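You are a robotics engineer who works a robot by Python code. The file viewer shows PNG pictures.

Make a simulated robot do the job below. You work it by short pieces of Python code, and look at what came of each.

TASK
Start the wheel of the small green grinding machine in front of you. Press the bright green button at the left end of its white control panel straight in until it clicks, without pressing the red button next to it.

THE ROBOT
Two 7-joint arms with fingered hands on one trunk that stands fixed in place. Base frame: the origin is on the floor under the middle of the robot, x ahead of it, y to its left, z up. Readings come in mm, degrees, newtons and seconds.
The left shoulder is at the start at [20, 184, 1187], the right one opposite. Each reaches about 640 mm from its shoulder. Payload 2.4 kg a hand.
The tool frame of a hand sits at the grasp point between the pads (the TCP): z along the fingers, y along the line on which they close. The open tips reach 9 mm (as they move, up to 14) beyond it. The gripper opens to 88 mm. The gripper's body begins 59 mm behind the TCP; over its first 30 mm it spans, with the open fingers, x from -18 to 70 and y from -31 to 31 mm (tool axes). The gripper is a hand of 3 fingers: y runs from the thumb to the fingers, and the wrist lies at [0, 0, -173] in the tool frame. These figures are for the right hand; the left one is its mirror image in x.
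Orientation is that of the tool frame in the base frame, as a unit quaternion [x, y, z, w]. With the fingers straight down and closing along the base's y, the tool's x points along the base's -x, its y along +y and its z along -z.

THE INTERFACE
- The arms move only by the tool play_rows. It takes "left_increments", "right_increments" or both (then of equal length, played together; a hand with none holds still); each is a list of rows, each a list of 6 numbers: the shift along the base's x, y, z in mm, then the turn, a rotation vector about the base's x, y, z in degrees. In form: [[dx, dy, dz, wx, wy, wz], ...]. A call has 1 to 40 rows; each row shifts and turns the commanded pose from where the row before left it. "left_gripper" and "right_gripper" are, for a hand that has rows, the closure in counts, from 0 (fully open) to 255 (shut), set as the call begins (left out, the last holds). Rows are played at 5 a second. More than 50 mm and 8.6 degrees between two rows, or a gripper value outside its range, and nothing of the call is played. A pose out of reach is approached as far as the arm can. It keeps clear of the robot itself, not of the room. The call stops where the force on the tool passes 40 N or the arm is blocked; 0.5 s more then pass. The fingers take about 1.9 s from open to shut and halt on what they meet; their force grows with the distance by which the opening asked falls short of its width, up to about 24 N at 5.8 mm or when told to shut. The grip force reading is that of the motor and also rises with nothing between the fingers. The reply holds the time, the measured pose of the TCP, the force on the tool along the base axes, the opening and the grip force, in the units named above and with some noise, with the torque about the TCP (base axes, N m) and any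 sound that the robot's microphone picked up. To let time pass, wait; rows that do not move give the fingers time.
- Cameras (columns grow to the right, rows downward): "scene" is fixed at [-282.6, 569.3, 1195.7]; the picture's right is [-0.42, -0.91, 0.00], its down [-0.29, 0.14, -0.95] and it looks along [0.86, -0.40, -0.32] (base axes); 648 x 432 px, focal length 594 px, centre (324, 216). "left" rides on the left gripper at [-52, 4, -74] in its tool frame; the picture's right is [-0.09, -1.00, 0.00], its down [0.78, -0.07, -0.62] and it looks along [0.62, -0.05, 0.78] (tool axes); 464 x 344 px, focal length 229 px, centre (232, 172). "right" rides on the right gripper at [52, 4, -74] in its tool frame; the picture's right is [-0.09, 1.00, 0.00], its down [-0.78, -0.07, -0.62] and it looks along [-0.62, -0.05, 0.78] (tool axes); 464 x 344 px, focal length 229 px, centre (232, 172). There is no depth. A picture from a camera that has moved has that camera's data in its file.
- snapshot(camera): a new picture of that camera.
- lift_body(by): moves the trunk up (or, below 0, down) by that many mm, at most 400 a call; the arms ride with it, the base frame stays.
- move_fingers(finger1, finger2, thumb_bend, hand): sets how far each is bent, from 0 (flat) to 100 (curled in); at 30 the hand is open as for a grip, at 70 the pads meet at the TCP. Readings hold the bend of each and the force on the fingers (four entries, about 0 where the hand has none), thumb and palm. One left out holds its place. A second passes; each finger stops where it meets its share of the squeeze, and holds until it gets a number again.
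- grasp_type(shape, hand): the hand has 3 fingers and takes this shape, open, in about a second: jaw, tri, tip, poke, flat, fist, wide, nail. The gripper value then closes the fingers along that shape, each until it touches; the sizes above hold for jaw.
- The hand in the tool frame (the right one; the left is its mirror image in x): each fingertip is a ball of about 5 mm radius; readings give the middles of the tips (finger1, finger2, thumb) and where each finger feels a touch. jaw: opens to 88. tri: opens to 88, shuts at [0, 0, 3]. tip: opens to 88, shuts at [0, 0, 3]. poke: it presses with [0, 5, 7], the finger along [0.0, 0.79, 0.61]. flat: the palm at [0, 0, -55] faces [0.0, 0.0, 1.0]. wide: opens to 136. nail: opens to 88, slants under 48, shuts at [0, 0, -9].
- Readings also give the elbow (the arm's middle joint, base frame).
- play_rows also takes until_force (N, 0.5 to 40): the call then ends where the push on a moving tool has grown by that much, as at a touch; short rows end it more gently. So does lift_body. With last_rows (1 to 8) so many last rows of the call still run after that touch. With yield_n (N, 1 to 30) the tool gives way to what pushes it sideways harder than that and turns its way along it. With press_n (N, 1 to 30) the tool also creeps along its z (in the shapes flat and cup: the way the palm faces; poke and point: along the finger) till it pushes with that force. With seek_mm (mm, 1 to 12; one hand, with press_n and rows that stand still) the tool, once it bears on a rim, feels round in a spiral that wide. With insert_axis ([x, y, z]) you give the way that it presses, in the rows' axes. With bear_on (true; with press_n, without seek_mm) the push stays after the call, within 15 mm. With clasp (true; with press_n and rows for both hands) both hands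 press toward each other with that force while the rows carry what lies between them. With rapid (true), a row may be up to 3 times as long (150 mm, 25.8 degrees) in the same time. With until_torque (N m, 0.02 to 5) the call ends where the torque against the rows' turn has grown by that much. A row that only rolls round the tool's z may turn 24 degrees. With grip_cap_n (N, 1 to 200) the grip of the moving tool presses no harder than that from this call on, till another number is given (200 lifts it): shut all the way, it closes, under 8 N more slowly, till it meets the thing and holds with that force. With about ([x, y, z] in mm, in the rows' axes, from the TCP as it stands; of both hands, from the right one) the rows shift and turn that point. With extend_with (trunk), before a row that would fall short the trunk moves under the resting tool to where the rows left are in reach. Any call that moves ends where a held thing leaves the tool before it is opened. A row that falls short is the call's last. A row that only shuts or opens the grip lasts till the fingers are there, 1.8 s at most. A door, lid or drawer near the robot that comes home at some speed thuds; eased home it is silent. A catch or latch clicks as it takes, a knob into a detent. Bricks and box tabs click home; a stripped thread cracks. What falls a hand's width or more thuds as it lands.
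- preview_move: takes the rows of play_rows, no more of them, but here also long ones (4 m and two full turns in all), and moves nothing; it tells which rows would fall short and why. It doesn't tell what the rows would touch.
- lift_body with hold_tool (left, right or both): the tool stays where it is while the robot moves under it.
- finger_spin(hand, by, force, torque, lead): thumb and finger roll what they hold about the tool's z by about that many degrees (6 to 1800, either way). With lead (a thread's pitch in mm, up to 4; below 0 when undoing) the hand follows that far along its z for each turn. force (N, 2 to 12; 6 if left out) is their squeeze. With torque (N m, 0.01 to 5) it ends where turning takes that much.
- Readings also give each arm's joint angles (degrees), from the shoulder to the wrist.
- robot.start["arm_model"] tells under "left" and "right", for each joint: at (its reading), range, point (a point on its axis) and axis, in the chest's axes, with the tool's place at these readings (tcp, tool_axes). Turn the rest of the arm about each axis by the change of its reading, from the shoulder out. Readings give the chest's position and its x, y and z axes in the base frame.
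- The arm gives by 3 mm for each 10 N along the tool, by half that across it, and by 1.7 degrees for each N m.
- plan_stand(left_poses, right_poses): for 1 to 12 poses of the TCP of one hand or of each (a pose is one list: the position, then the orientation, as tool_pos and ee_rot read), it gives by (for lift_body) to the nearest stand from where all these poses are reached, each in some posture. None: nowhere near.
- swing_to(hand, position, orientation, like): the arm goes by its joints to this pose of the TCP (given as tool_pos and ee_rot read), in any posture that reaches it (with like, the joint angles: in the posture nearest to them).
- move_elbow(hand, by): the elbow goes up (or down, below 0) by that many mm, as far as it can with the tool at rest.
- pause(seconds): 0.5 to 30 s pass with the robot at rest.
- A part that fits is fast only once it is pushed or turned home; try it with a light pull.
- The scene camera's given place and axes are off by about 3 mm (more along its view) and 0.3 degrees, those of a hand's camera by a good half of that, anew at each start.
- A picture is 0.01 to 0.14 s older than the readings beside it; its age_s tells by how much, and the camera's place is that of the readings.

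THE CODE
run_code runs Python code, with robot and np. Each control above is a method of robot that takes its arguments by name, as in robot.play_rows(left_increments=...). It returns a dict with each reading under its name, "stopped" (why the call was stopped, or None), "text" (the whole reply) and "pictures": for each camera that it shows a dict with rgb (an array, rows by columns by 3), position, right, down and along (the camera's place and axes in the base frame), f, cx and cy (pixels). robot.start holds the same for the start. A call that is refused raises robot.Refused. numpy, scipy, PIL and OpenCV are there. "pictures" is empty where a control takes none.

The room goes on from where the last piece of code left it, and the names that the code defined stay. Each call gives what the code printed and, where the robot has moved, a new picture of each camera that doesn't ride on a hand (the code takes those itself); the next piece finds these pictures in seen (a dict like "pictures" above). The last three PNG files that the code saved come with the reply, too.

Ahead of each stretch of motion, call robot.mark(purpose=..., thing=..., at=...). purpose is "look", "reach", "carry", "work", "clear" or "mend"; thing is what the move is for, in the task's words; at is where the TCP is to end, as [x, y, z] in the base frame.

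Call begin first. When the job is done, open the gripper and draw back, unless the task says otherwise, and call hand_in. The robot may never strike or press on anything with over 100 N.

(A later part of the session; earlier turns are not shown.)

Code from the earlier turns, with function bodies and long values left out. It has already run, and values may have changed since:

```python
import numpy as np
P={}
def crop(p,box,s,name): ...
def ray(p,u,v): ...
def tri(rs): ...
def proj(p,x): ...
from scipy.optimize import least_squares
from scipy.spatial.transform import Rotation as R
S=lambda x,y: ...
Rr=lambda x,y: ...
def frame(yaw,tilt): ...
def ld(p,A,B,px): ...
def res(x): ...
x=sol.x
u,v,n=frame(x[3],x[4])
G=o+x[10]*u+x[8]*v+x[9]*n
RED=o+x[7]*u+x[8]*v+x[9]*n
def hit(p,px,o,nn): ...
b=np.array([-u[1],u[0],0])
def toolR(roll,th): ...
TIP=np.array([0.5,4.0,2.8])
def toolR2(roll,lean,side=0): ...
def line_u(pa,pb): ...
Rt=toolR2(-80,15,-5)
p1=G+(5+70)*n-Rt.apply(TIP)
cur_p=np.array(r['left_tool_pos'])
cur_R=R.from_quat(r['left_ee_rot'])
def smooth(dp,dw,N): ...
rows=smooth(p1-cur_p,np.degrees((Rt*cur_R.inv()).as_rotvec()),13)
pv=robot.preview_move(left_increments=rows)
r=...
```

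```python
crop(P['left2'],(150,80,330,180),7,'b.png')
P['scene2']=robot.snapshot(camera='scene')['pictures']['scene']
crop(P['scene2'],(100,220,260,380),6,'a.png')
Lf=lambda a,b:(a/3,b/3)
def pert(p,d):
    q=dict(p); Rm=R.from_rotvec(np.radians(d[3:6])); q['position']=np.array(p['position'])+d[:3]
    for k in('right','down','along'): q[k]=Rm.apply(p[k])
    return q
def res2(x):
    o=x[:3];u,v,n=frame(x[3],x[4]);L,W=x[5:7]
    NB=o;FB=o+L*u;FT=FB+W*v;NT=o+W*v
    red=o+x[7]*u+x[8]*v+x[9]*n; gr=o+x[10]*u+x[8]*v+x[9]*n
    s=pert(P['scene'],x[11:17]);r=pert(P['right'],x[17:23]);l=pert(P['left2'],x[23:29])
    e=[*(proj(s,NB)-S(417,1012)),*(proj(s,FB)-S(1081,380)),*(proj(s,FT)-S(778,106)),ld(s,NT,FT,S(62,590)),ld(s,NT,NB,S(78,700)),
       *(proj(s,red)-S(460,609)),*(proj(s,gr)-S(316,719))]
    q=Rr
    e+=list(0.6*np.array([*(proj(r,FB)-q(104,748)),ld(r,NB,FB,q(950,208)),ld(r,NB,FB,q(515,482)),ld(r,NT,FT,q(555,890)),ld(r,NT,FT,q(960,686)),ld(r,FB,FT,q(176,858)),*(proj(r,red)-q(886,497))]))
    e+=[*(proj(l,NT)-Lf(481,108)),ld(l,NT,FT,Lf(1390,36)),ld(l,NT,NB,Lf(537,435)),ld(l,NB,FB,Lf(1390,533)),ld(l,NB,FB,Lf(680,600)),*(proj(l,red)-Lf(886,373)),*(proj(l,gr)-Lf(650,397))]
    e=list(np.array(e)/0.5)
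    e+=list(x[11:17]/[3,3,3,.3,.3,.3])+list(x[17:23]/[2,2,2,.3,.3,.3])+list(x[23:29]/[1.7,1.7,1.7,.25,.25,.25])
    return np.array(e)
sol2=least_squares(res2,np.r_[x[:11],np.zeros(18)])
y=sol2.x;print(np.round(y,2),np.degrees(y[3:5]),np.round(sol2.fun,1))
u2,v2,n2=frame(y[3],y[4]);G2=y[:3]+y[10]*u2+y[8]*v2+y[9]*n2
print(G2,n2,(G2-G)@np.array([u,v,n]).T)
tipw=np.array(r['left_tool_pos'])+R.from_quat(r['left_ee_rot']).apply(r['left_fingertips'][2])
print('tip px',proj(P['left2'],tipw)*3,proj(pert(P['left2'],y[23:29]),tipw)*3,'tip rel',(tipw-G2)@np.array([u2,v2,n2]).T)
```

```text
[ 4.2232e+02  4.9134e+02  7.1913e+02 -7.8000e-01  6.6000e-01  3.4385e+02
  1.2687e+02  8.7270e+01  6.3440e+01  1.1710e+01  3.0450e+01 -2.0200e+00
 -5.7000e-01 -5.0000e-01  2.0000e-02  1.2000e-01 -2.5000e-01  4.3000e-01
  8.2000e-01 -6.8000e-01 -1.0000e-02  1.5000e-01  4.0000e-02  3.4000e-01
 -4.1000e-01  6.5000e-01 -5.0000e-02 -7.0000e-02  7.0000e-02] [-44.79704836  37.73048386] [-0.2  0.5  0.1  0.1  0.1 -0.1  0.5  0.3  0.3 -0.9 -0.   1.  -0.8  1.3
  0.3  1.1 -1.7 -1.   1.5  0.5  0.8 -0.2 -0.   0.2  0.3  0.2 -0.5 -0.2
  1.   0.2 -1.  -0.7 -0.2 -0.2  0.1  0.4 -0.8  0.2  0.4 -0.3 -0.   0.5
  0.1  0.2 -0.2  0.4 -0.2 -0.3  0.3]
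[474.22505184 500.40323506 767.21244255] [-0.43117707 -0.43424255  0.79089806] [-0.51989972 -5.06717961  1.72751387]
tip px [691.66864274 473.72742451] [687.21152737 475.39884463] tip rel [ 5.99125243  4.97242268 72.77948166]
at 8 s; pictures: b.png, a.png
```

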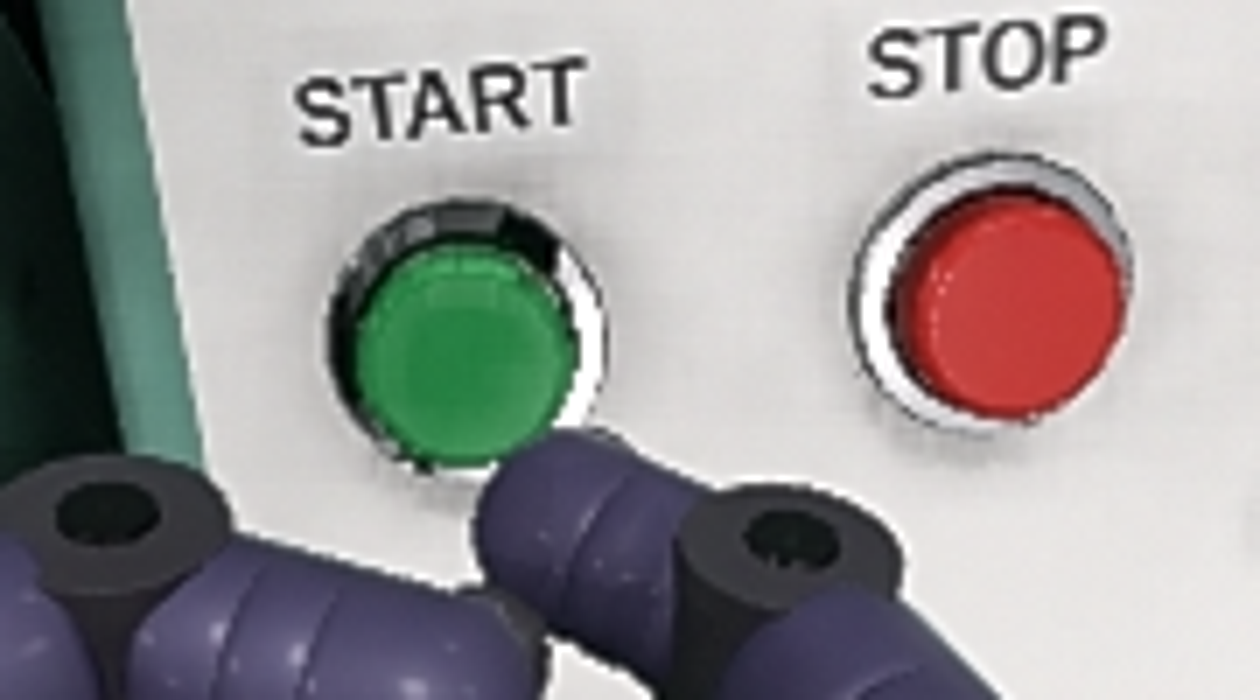

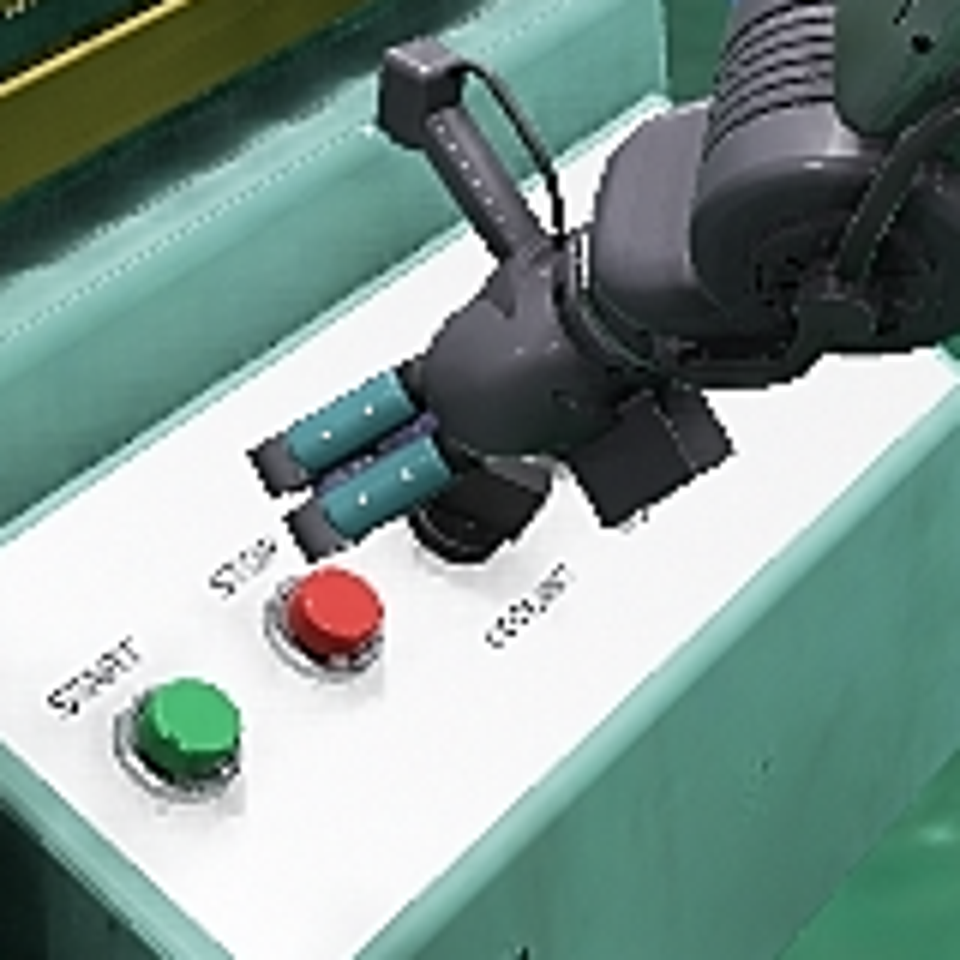

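```python
tgt=G2+(5+10)*n2
dp=tgt-tipw
robot.mark(purpose="reach",thing="bright green button",at=[float(a) for a in np.round(np.array(r['left_tool_pos'])+dp)])
r=robot.play_rows(left_increments=smooth(dp,np.zeros(3),7))
print(r['text'])
P['left3']=robot.snapshot(camera='left')['pictures']['left']
P['scene3']=robot.snapshot(camera='scene')['pictures']['scene']
tipw=np.array(r['left_tool_pos'])+R.from_quat(r['left_ee_rot']).apply(r['left_fingertips'][2])
print('tip rel',(tipw-G2)@np.array([u2,v2,n2]).T, proj(pert(P['left3'],y[23:29]),G2)*3)
crop(P['left3'],(0,0,464,344),3,'b.png');crop(P['scene3'],(80,240,240,400),6,'a.png')
```

```text
clock: 9.6
left_tool_pos: [464.9, 490.9, 781.6]
left_ee_rot: [-0.265, 0.855, 0.17, 0.413]
left_contact_force: [0.5, -0.6, -0.7]
left_ft_torque: [-0.01, 0.0, -0.01]
left_gripper_width: 0.1
left_finger_force: 0.0
left_shape: poke
left_bend: [81.0, 81.0, 34.0]
left_finger forces: [0.0, 0.0, 0.0, 0.0, 0.1, 0.0]
left_fingertips: [[-7.5, 7.1, -21.1], [7.8, 7.1, -21.2], [-0.1, 0.0, 3.6]]
left_joint angles: [117.1, 31.7, -11.4, 69.0, 37.1, 11.7, 49.4]
left_elbow: [208.3, 313.6, 1023.8]
right_tool_pos: [269.9, 53.8, 819.1]
right_ee_rot: [-0.001, 1.0, 0.0, 0.001]
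right_contact_force: [-0.5, 0.4, 0.0]
right_ft_torque: [-0.02, 0.01, 0.01]
right_gripper_width: 88.3
right_finger_force: 0.0
right_shape: jaw
right_bend: [30.0, 30.0, 30.0]
right_finger forces: [0.0, 0.0, 0.0, 0.0, 0.1, 0.1]
right_fingertips: [[7.8, 48.8, 3.8], [-7.9, 48.3, 3.8], [0.3, -49.2, 3.6]]
right_joint angles: [135.4, -11.0, 51.9, 95.9, -36.4, -52.4, -19.2]
right_elbow: [192.7, -117.7, 1114.8]
left joints allow a turn about the tool's z of: [360.0, -190.0]
trunk travel left (down, up): [-170.0, 660.0]
chest position: [0.5, 0.3, 957.9]
chest axes: [[1.0, 0.0, -0.0003], [0.0, 1.0, -0.0002], [0.0003, 0.0002, 1.0]]
tip rel [ 0.37478033 -0.69118627 16.08961859] [674.32017022 434.2046726 ]
at 10 s; pictures: scene, b.png, a.png
```

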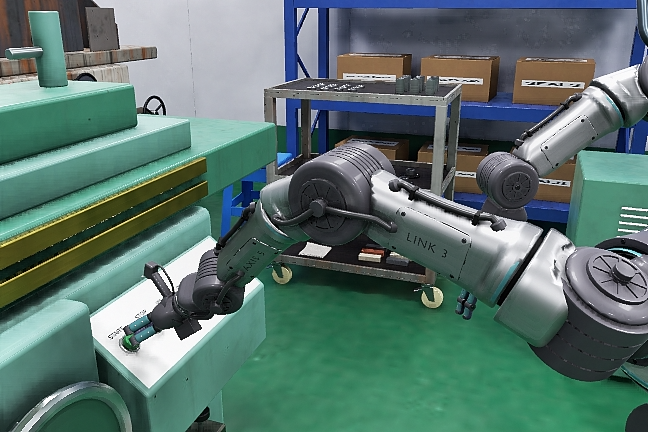

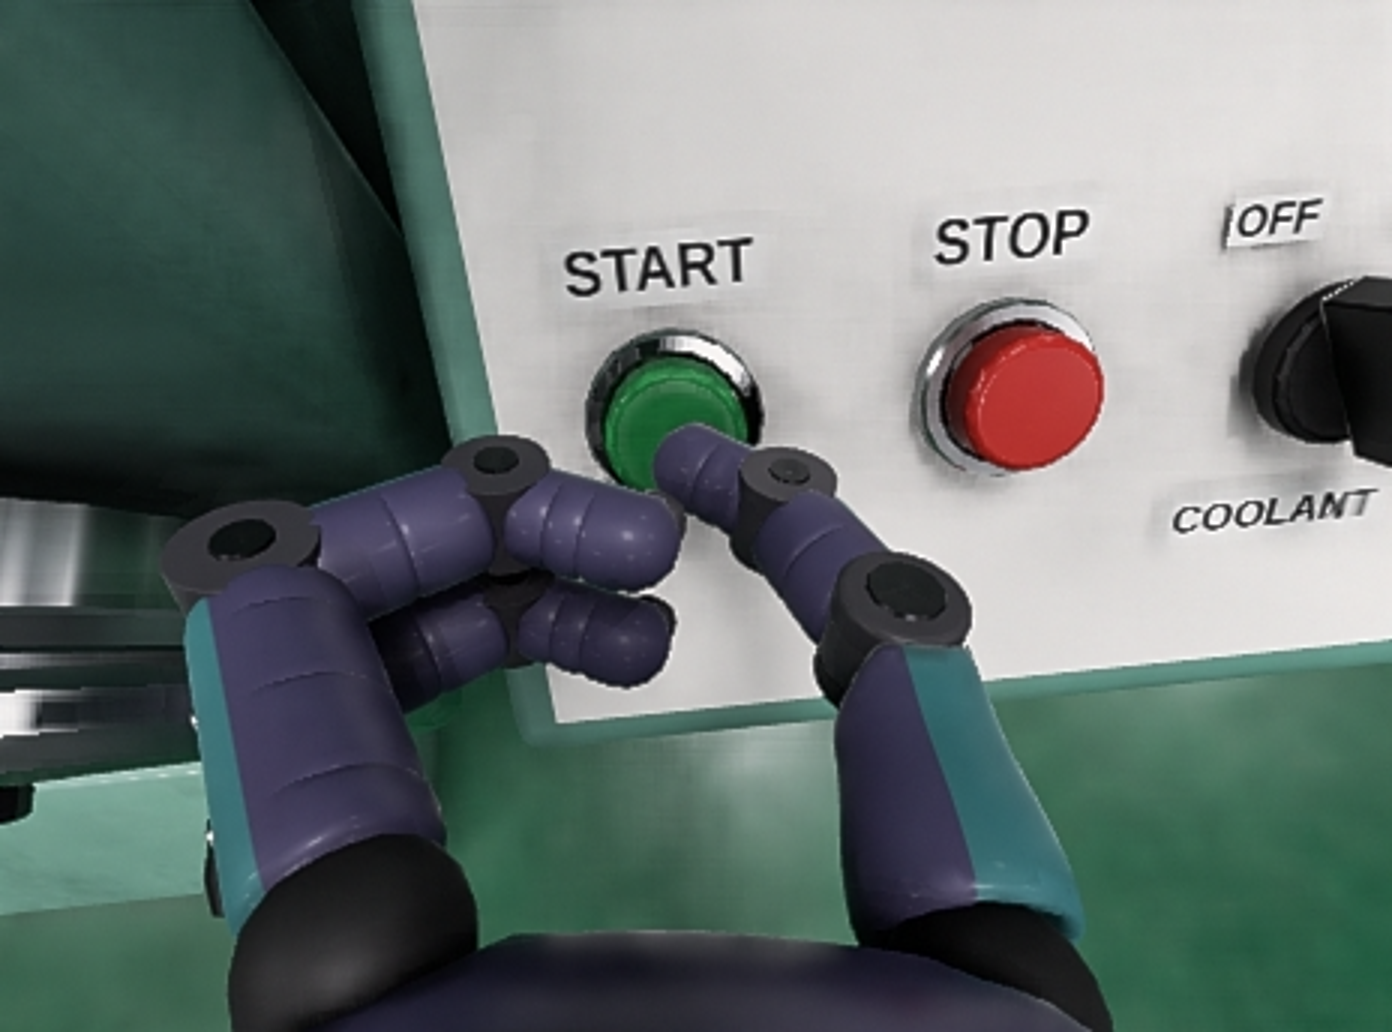

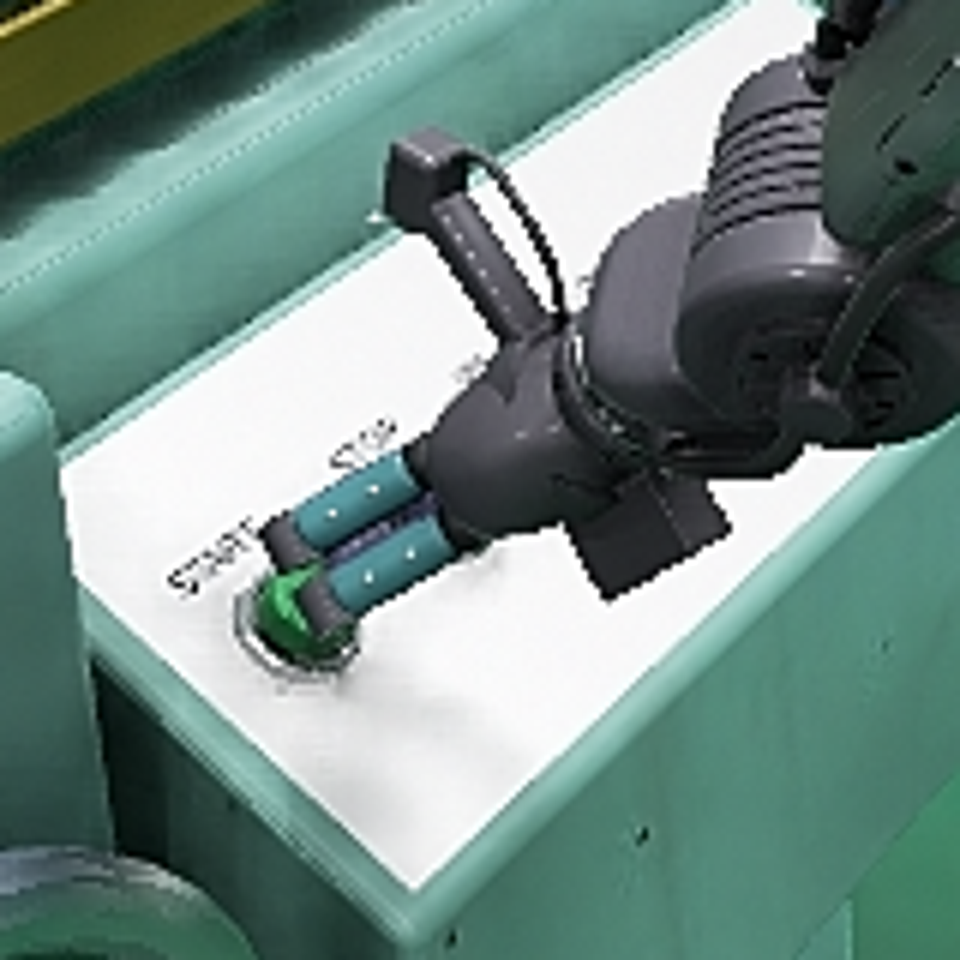

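```python
steps=[2.5,3,2.5,2]+[1.2]*9
robot.mark(purpose="work",thing="bright green button",at=[float(a) for a in np.round(np.array(r['left_tool_pos'])-18*n2)])
r=robot.play_rows(left_increments=[[float(a) for a in np.r_[-s*n2,0,0,0]] for s in steps],until_force=12)
print(r['text'],r['stopped'])
P['left4']=robot.snapshot(camera='left')['pictures']['left']
tipw=np.array(r['left_tool_pos'])+R.from_quat(r['left_ee_rot']).apply(r['left_fingertips'][2])
print('tip rel',(tipw-G2)@np.array([u2,v2,n2]).T)
crop(P['left4'],(0,0,464,344),3,'b.png')
```

```text
clock: 12.1
left_tool_pos: [469.6, 493.9, 772.8]
left_ee_rot: [-0.265, 0.854, 0.17, 0.413]
left_contact_force: [-3.4, -4.5, 5.9]
left_ft_torque: [0.0, 0.01, 0.03]
left_gripper_width: 0.1
left_finger_force: 0.0
left_shape: poke
left_bend: [81.0, 81.0, 34.0]
left_finger forces: [0.0, 0.0, 0.1, 0.0, 7.6, 0.0]
left_fingertips: [[-7.5, 7.1, -21.1], [7.8, 7.1, -21.2], [0.0, 0.7, 3.1]]
left_touch: [-, -, [3.7, 2.5, 8.8]]
left_joint angles: [113.4, 31.4, -11.2, 64.6, 38.5, 9.9, 49.7]
left_elbow: [215.5, 314.0, 1015.2]
right_tool_pos: [269.4, 53.5, 819.3]
right_ee_rot: [-0.001, 1.0, 0.001, 0.001]
right_contact_force: [0.6, -0.3, -1.2]
right_ft_torque: [-0.01, -0.02, -0.02]
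right_gripper_width: 88.3
right_finger_force: 0.1
right_shape: jaw
right_bend: [30.0, 30.0, 30.0]
right_finger forces: [0.0, 0.0, 0.0, 0.0, 0.0, 0.0]
right_fingertips: [[7.8, 48.8, 3.8], [-7.9, 48.3, 3.8], [0.3, -49.2, 3.6]]
right_joint angles: [135.3, -11.1, 51.9, 95.9, -36.4, -52.4, -19.2]
right_elbow: [192.7, -117.7, 1114.8]
left joints allow a turn about the tool's z of: [360.0, -190.0]
trunk travel left (down, up): [-171.0, 659.0]
chest position: [-0.3, -0.6, 958.3]
chest axes: [[1.0, 0.0002, 0.0004], [-0.0002, 1.0, 0.0007], [-0.0004, -0.0007, 1.0]]
heard: click
stopped in row 10 (left hand): the force on the tool changed by as much as was asked; the commanded pose now lies on the row's line, as far along as the tool got stopped in row 10 (left hand): the force on the tool changed by as much as was asked; the commanded pose now lies on the row's line, as far along as the tool got
tip rel [ 0.85142713 -1.88250861  6.23034351]
at 13 s; pictures: scene, b.png
```

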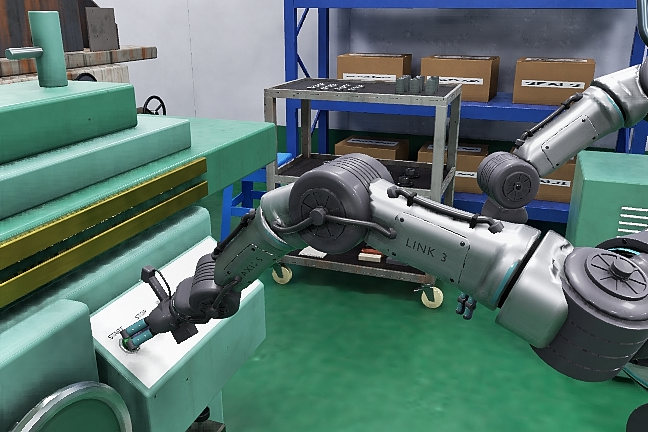

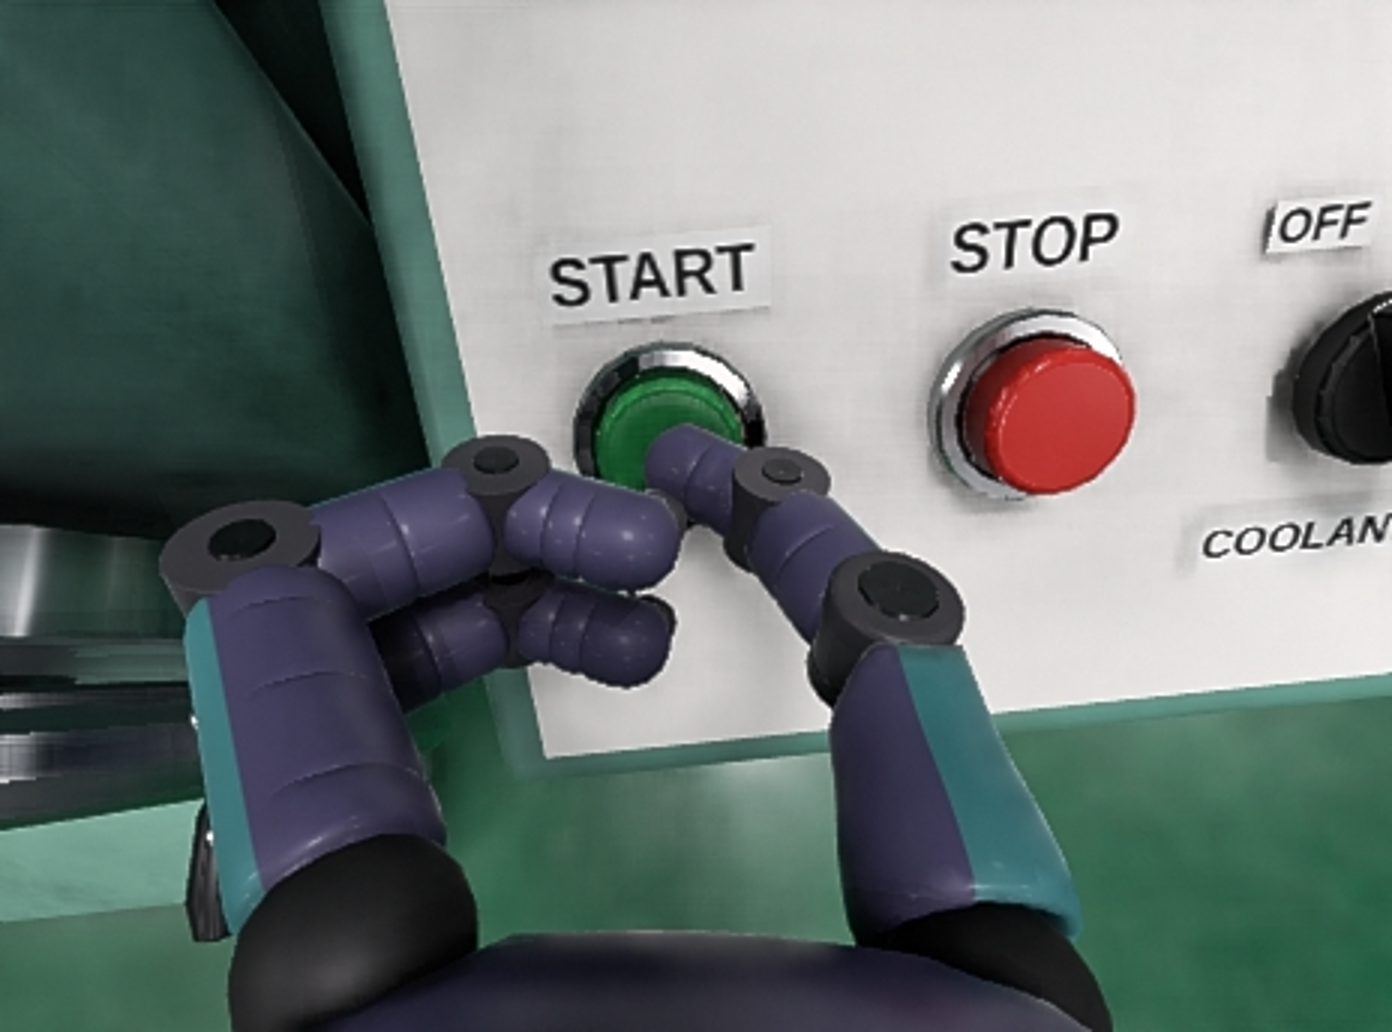

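```python
dp=160*n2
robot.mark(purpose="clear",thing="bright green button",at=[float(a) for a in np.round(np.array(r['left_tool_pos'])+dp)])
rows=smooth(dp,np.zeros(3),9)
pv=robot.preview_move(left_increments=rows);print(pv['text'])
r=robot.play_rows(left_increments=rows,left_gripper=0)
print(r['text'])
P['left5']=robot.snapshot(camera='left')['pictures']['left']
P['scene5']=robot.snapshot(camera='scene')['pictures']['scene']
crop(P['left5'],(0,0,464,344),3,'b.png');crop(P['scene5'],(80,220,280,410),6,'a.png')
```

```text
every row is in reach
left fingertips at the last pose, as now bent (base frame): [[387.0, 423.0, 919.0], [379.0, 418.0, 906.0], [402.0, 429.0, 897.0]]
clock: 15.3
left_tool_pos: [398.7, 427.6, 899.1]
left_ee_rot: [-0.265, 0.855, 0.169, 0.413]
left_contact_force: [-0.6, 0.6, 0.0]
left_ft_torque: [-0.03, -0.01, 0.02]
left_gripper_width: 0.1
left_finger_force: 0.0
left_shape: poke
left_bend: [81.0, 81.0, 34.0]
left_finger forces: [0.0, 0.0, 0.0, 0.0, 0.0, 0.0]
left_fingertips: [[-7.5, 7.1, -21.1], [7.8, 7.1, -21.2], [-0.2, -1.1, 3.1]]
left_joint angles: [153.1, 16.7, -24.6, 106.6, 42.6, 14.5, 47.4]
left_elbow: [145.8, 260.9, 1148.5]
right_tool_pos: [269.8, 53.8, 819.1]
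right_ee_rot: [-0.001, 1.0, 0.0, 0.001]
right_contact_force: [0.2, -0.1, 0.0]
right_ft_torque: [-0.01, 0.03, 0.03]
right_gripper_width: 88.3
right_finger_force: 0.0
right_shape: jaw
right_bend: [30.0, 30.0, 30.0]
right_finger forces: [0.0, 0.0, 0.0, 0.0, 0.0, 0.0]
right_fingertips: [[7.8, 48.8, 3.8], [-7.9, 48.3, 3.8], [0.3, -49.2, 3.6]]
right_joint angles: [135.4, -11.0, 51.9, 95.9, -36.4, -52.4, -19.2]
right_elbow: [192.7, -117.7, 1114.8]
left joints allow a turn about the tool's z of: [320.0, -190.0]
trunk travel left (down, up): [-171.0, 659.0]
chest position: [0.1, 0.9, 957.4]
chest axes: [[1.0, 0.0, -0.0002], [0.0, 1.0, -0.0001], [0.0002, 0.0001, 1.0]]
at 16 s; pictures: scene, b.png, a.png
```

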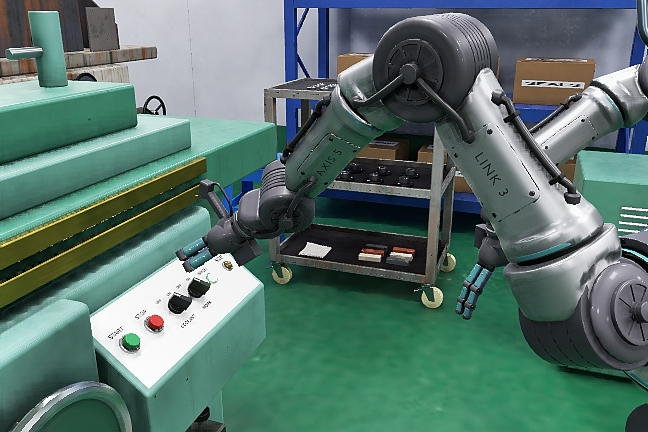

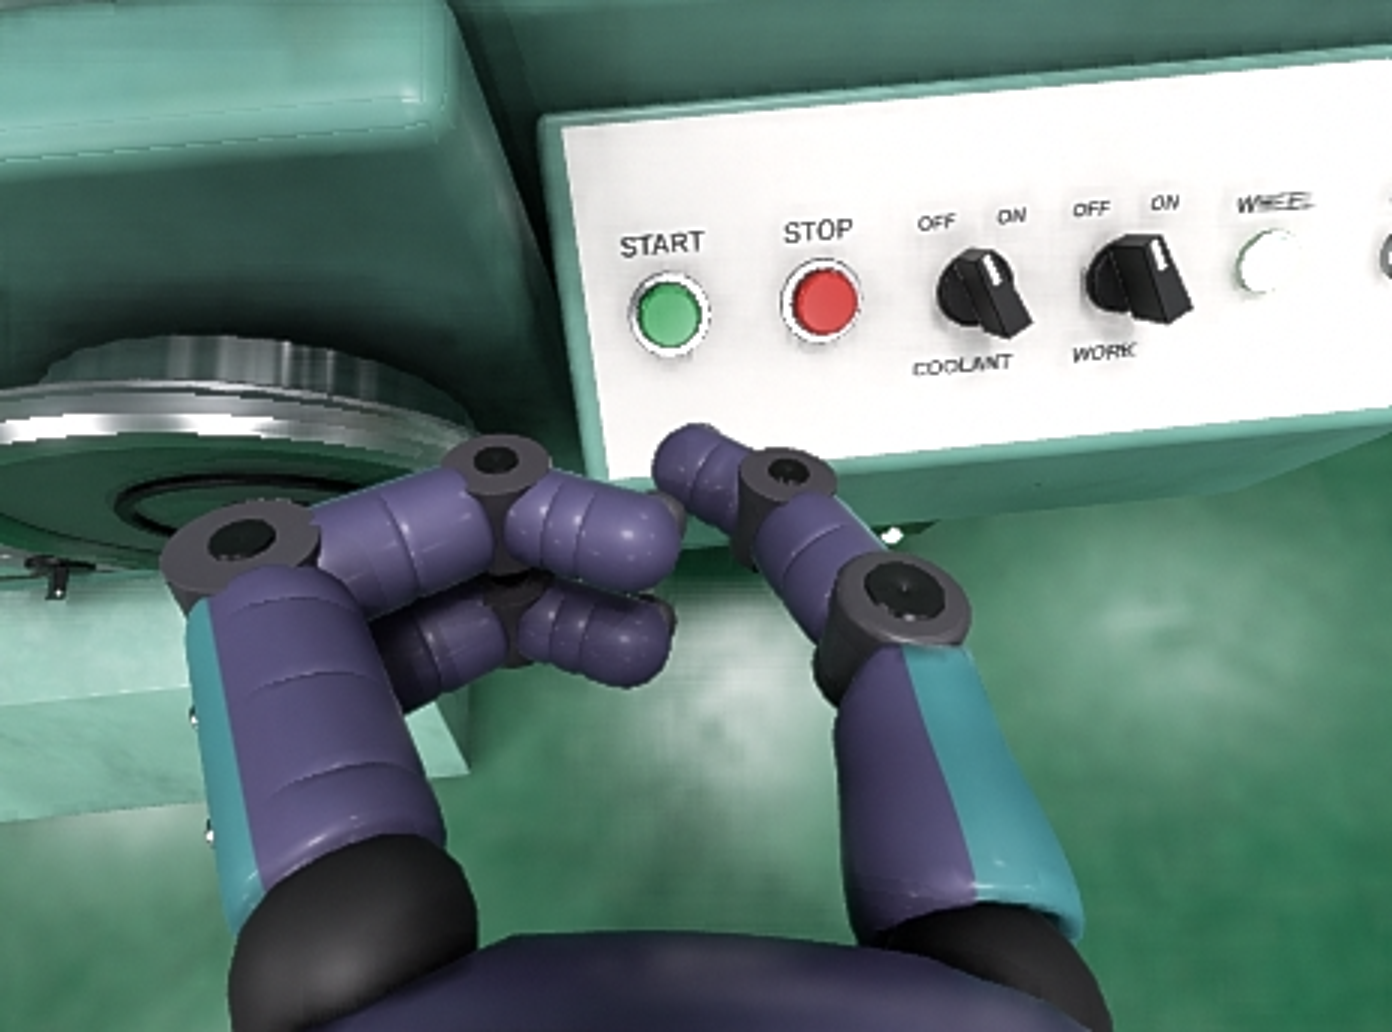

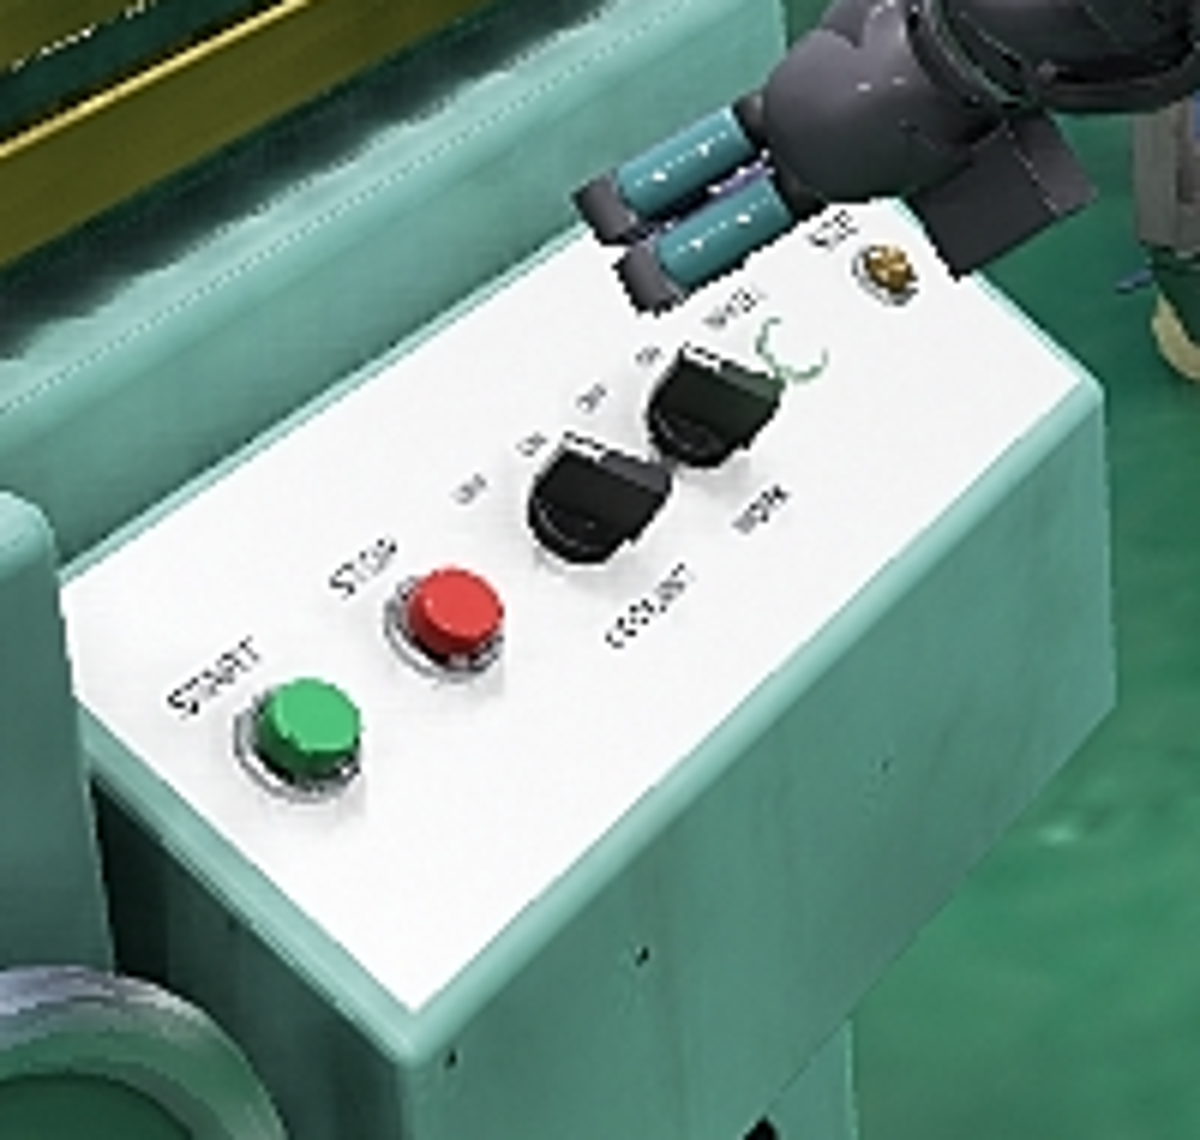

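```python
robot.mark(purpose="clear",thing="bright green button",at=r['left_tool_pos'])
r=robot.grasp_type(shape="jaw",hand="left")
print(r['left_gripper_width'],r['left_contact_force'],r['stopped'],[l for l in r['text'].split('\n') if 'heard' in l])
crop(robot.snapshot(camera='scene')['pictures']['scene'],(80,220,280,410),5,'a.png')
```

```text
86.6 [-0.1, -0.7, -0.3] None []
at 18 s; pictures: scene, a.png
```

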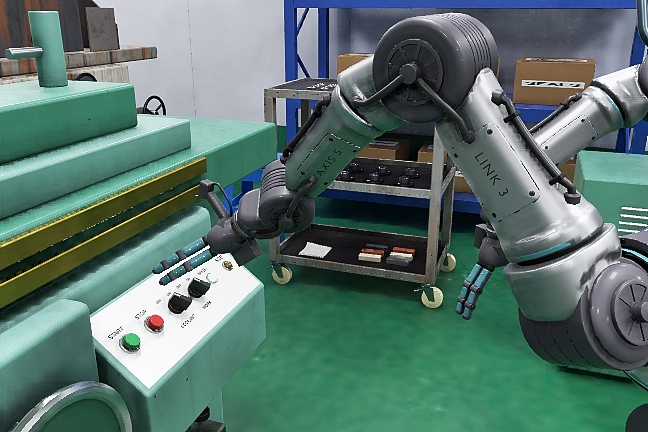

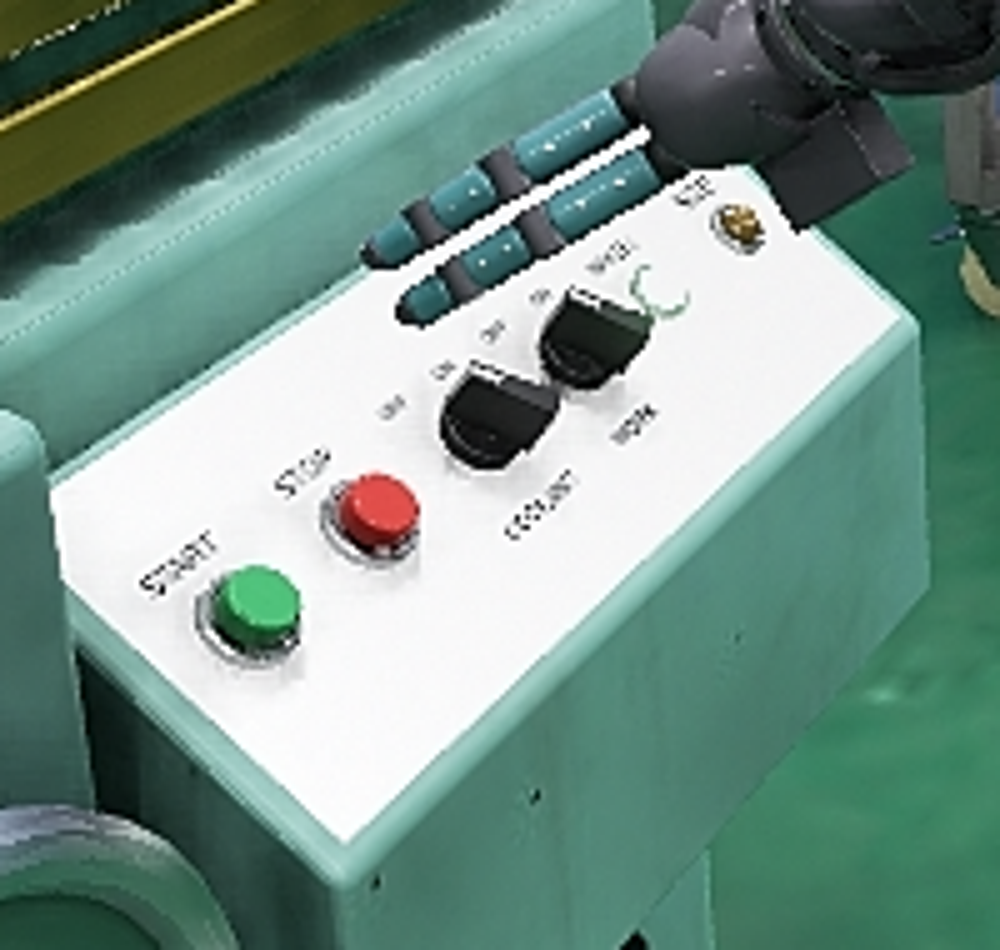

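Request:
hand_in()

```text
Handed in.
```

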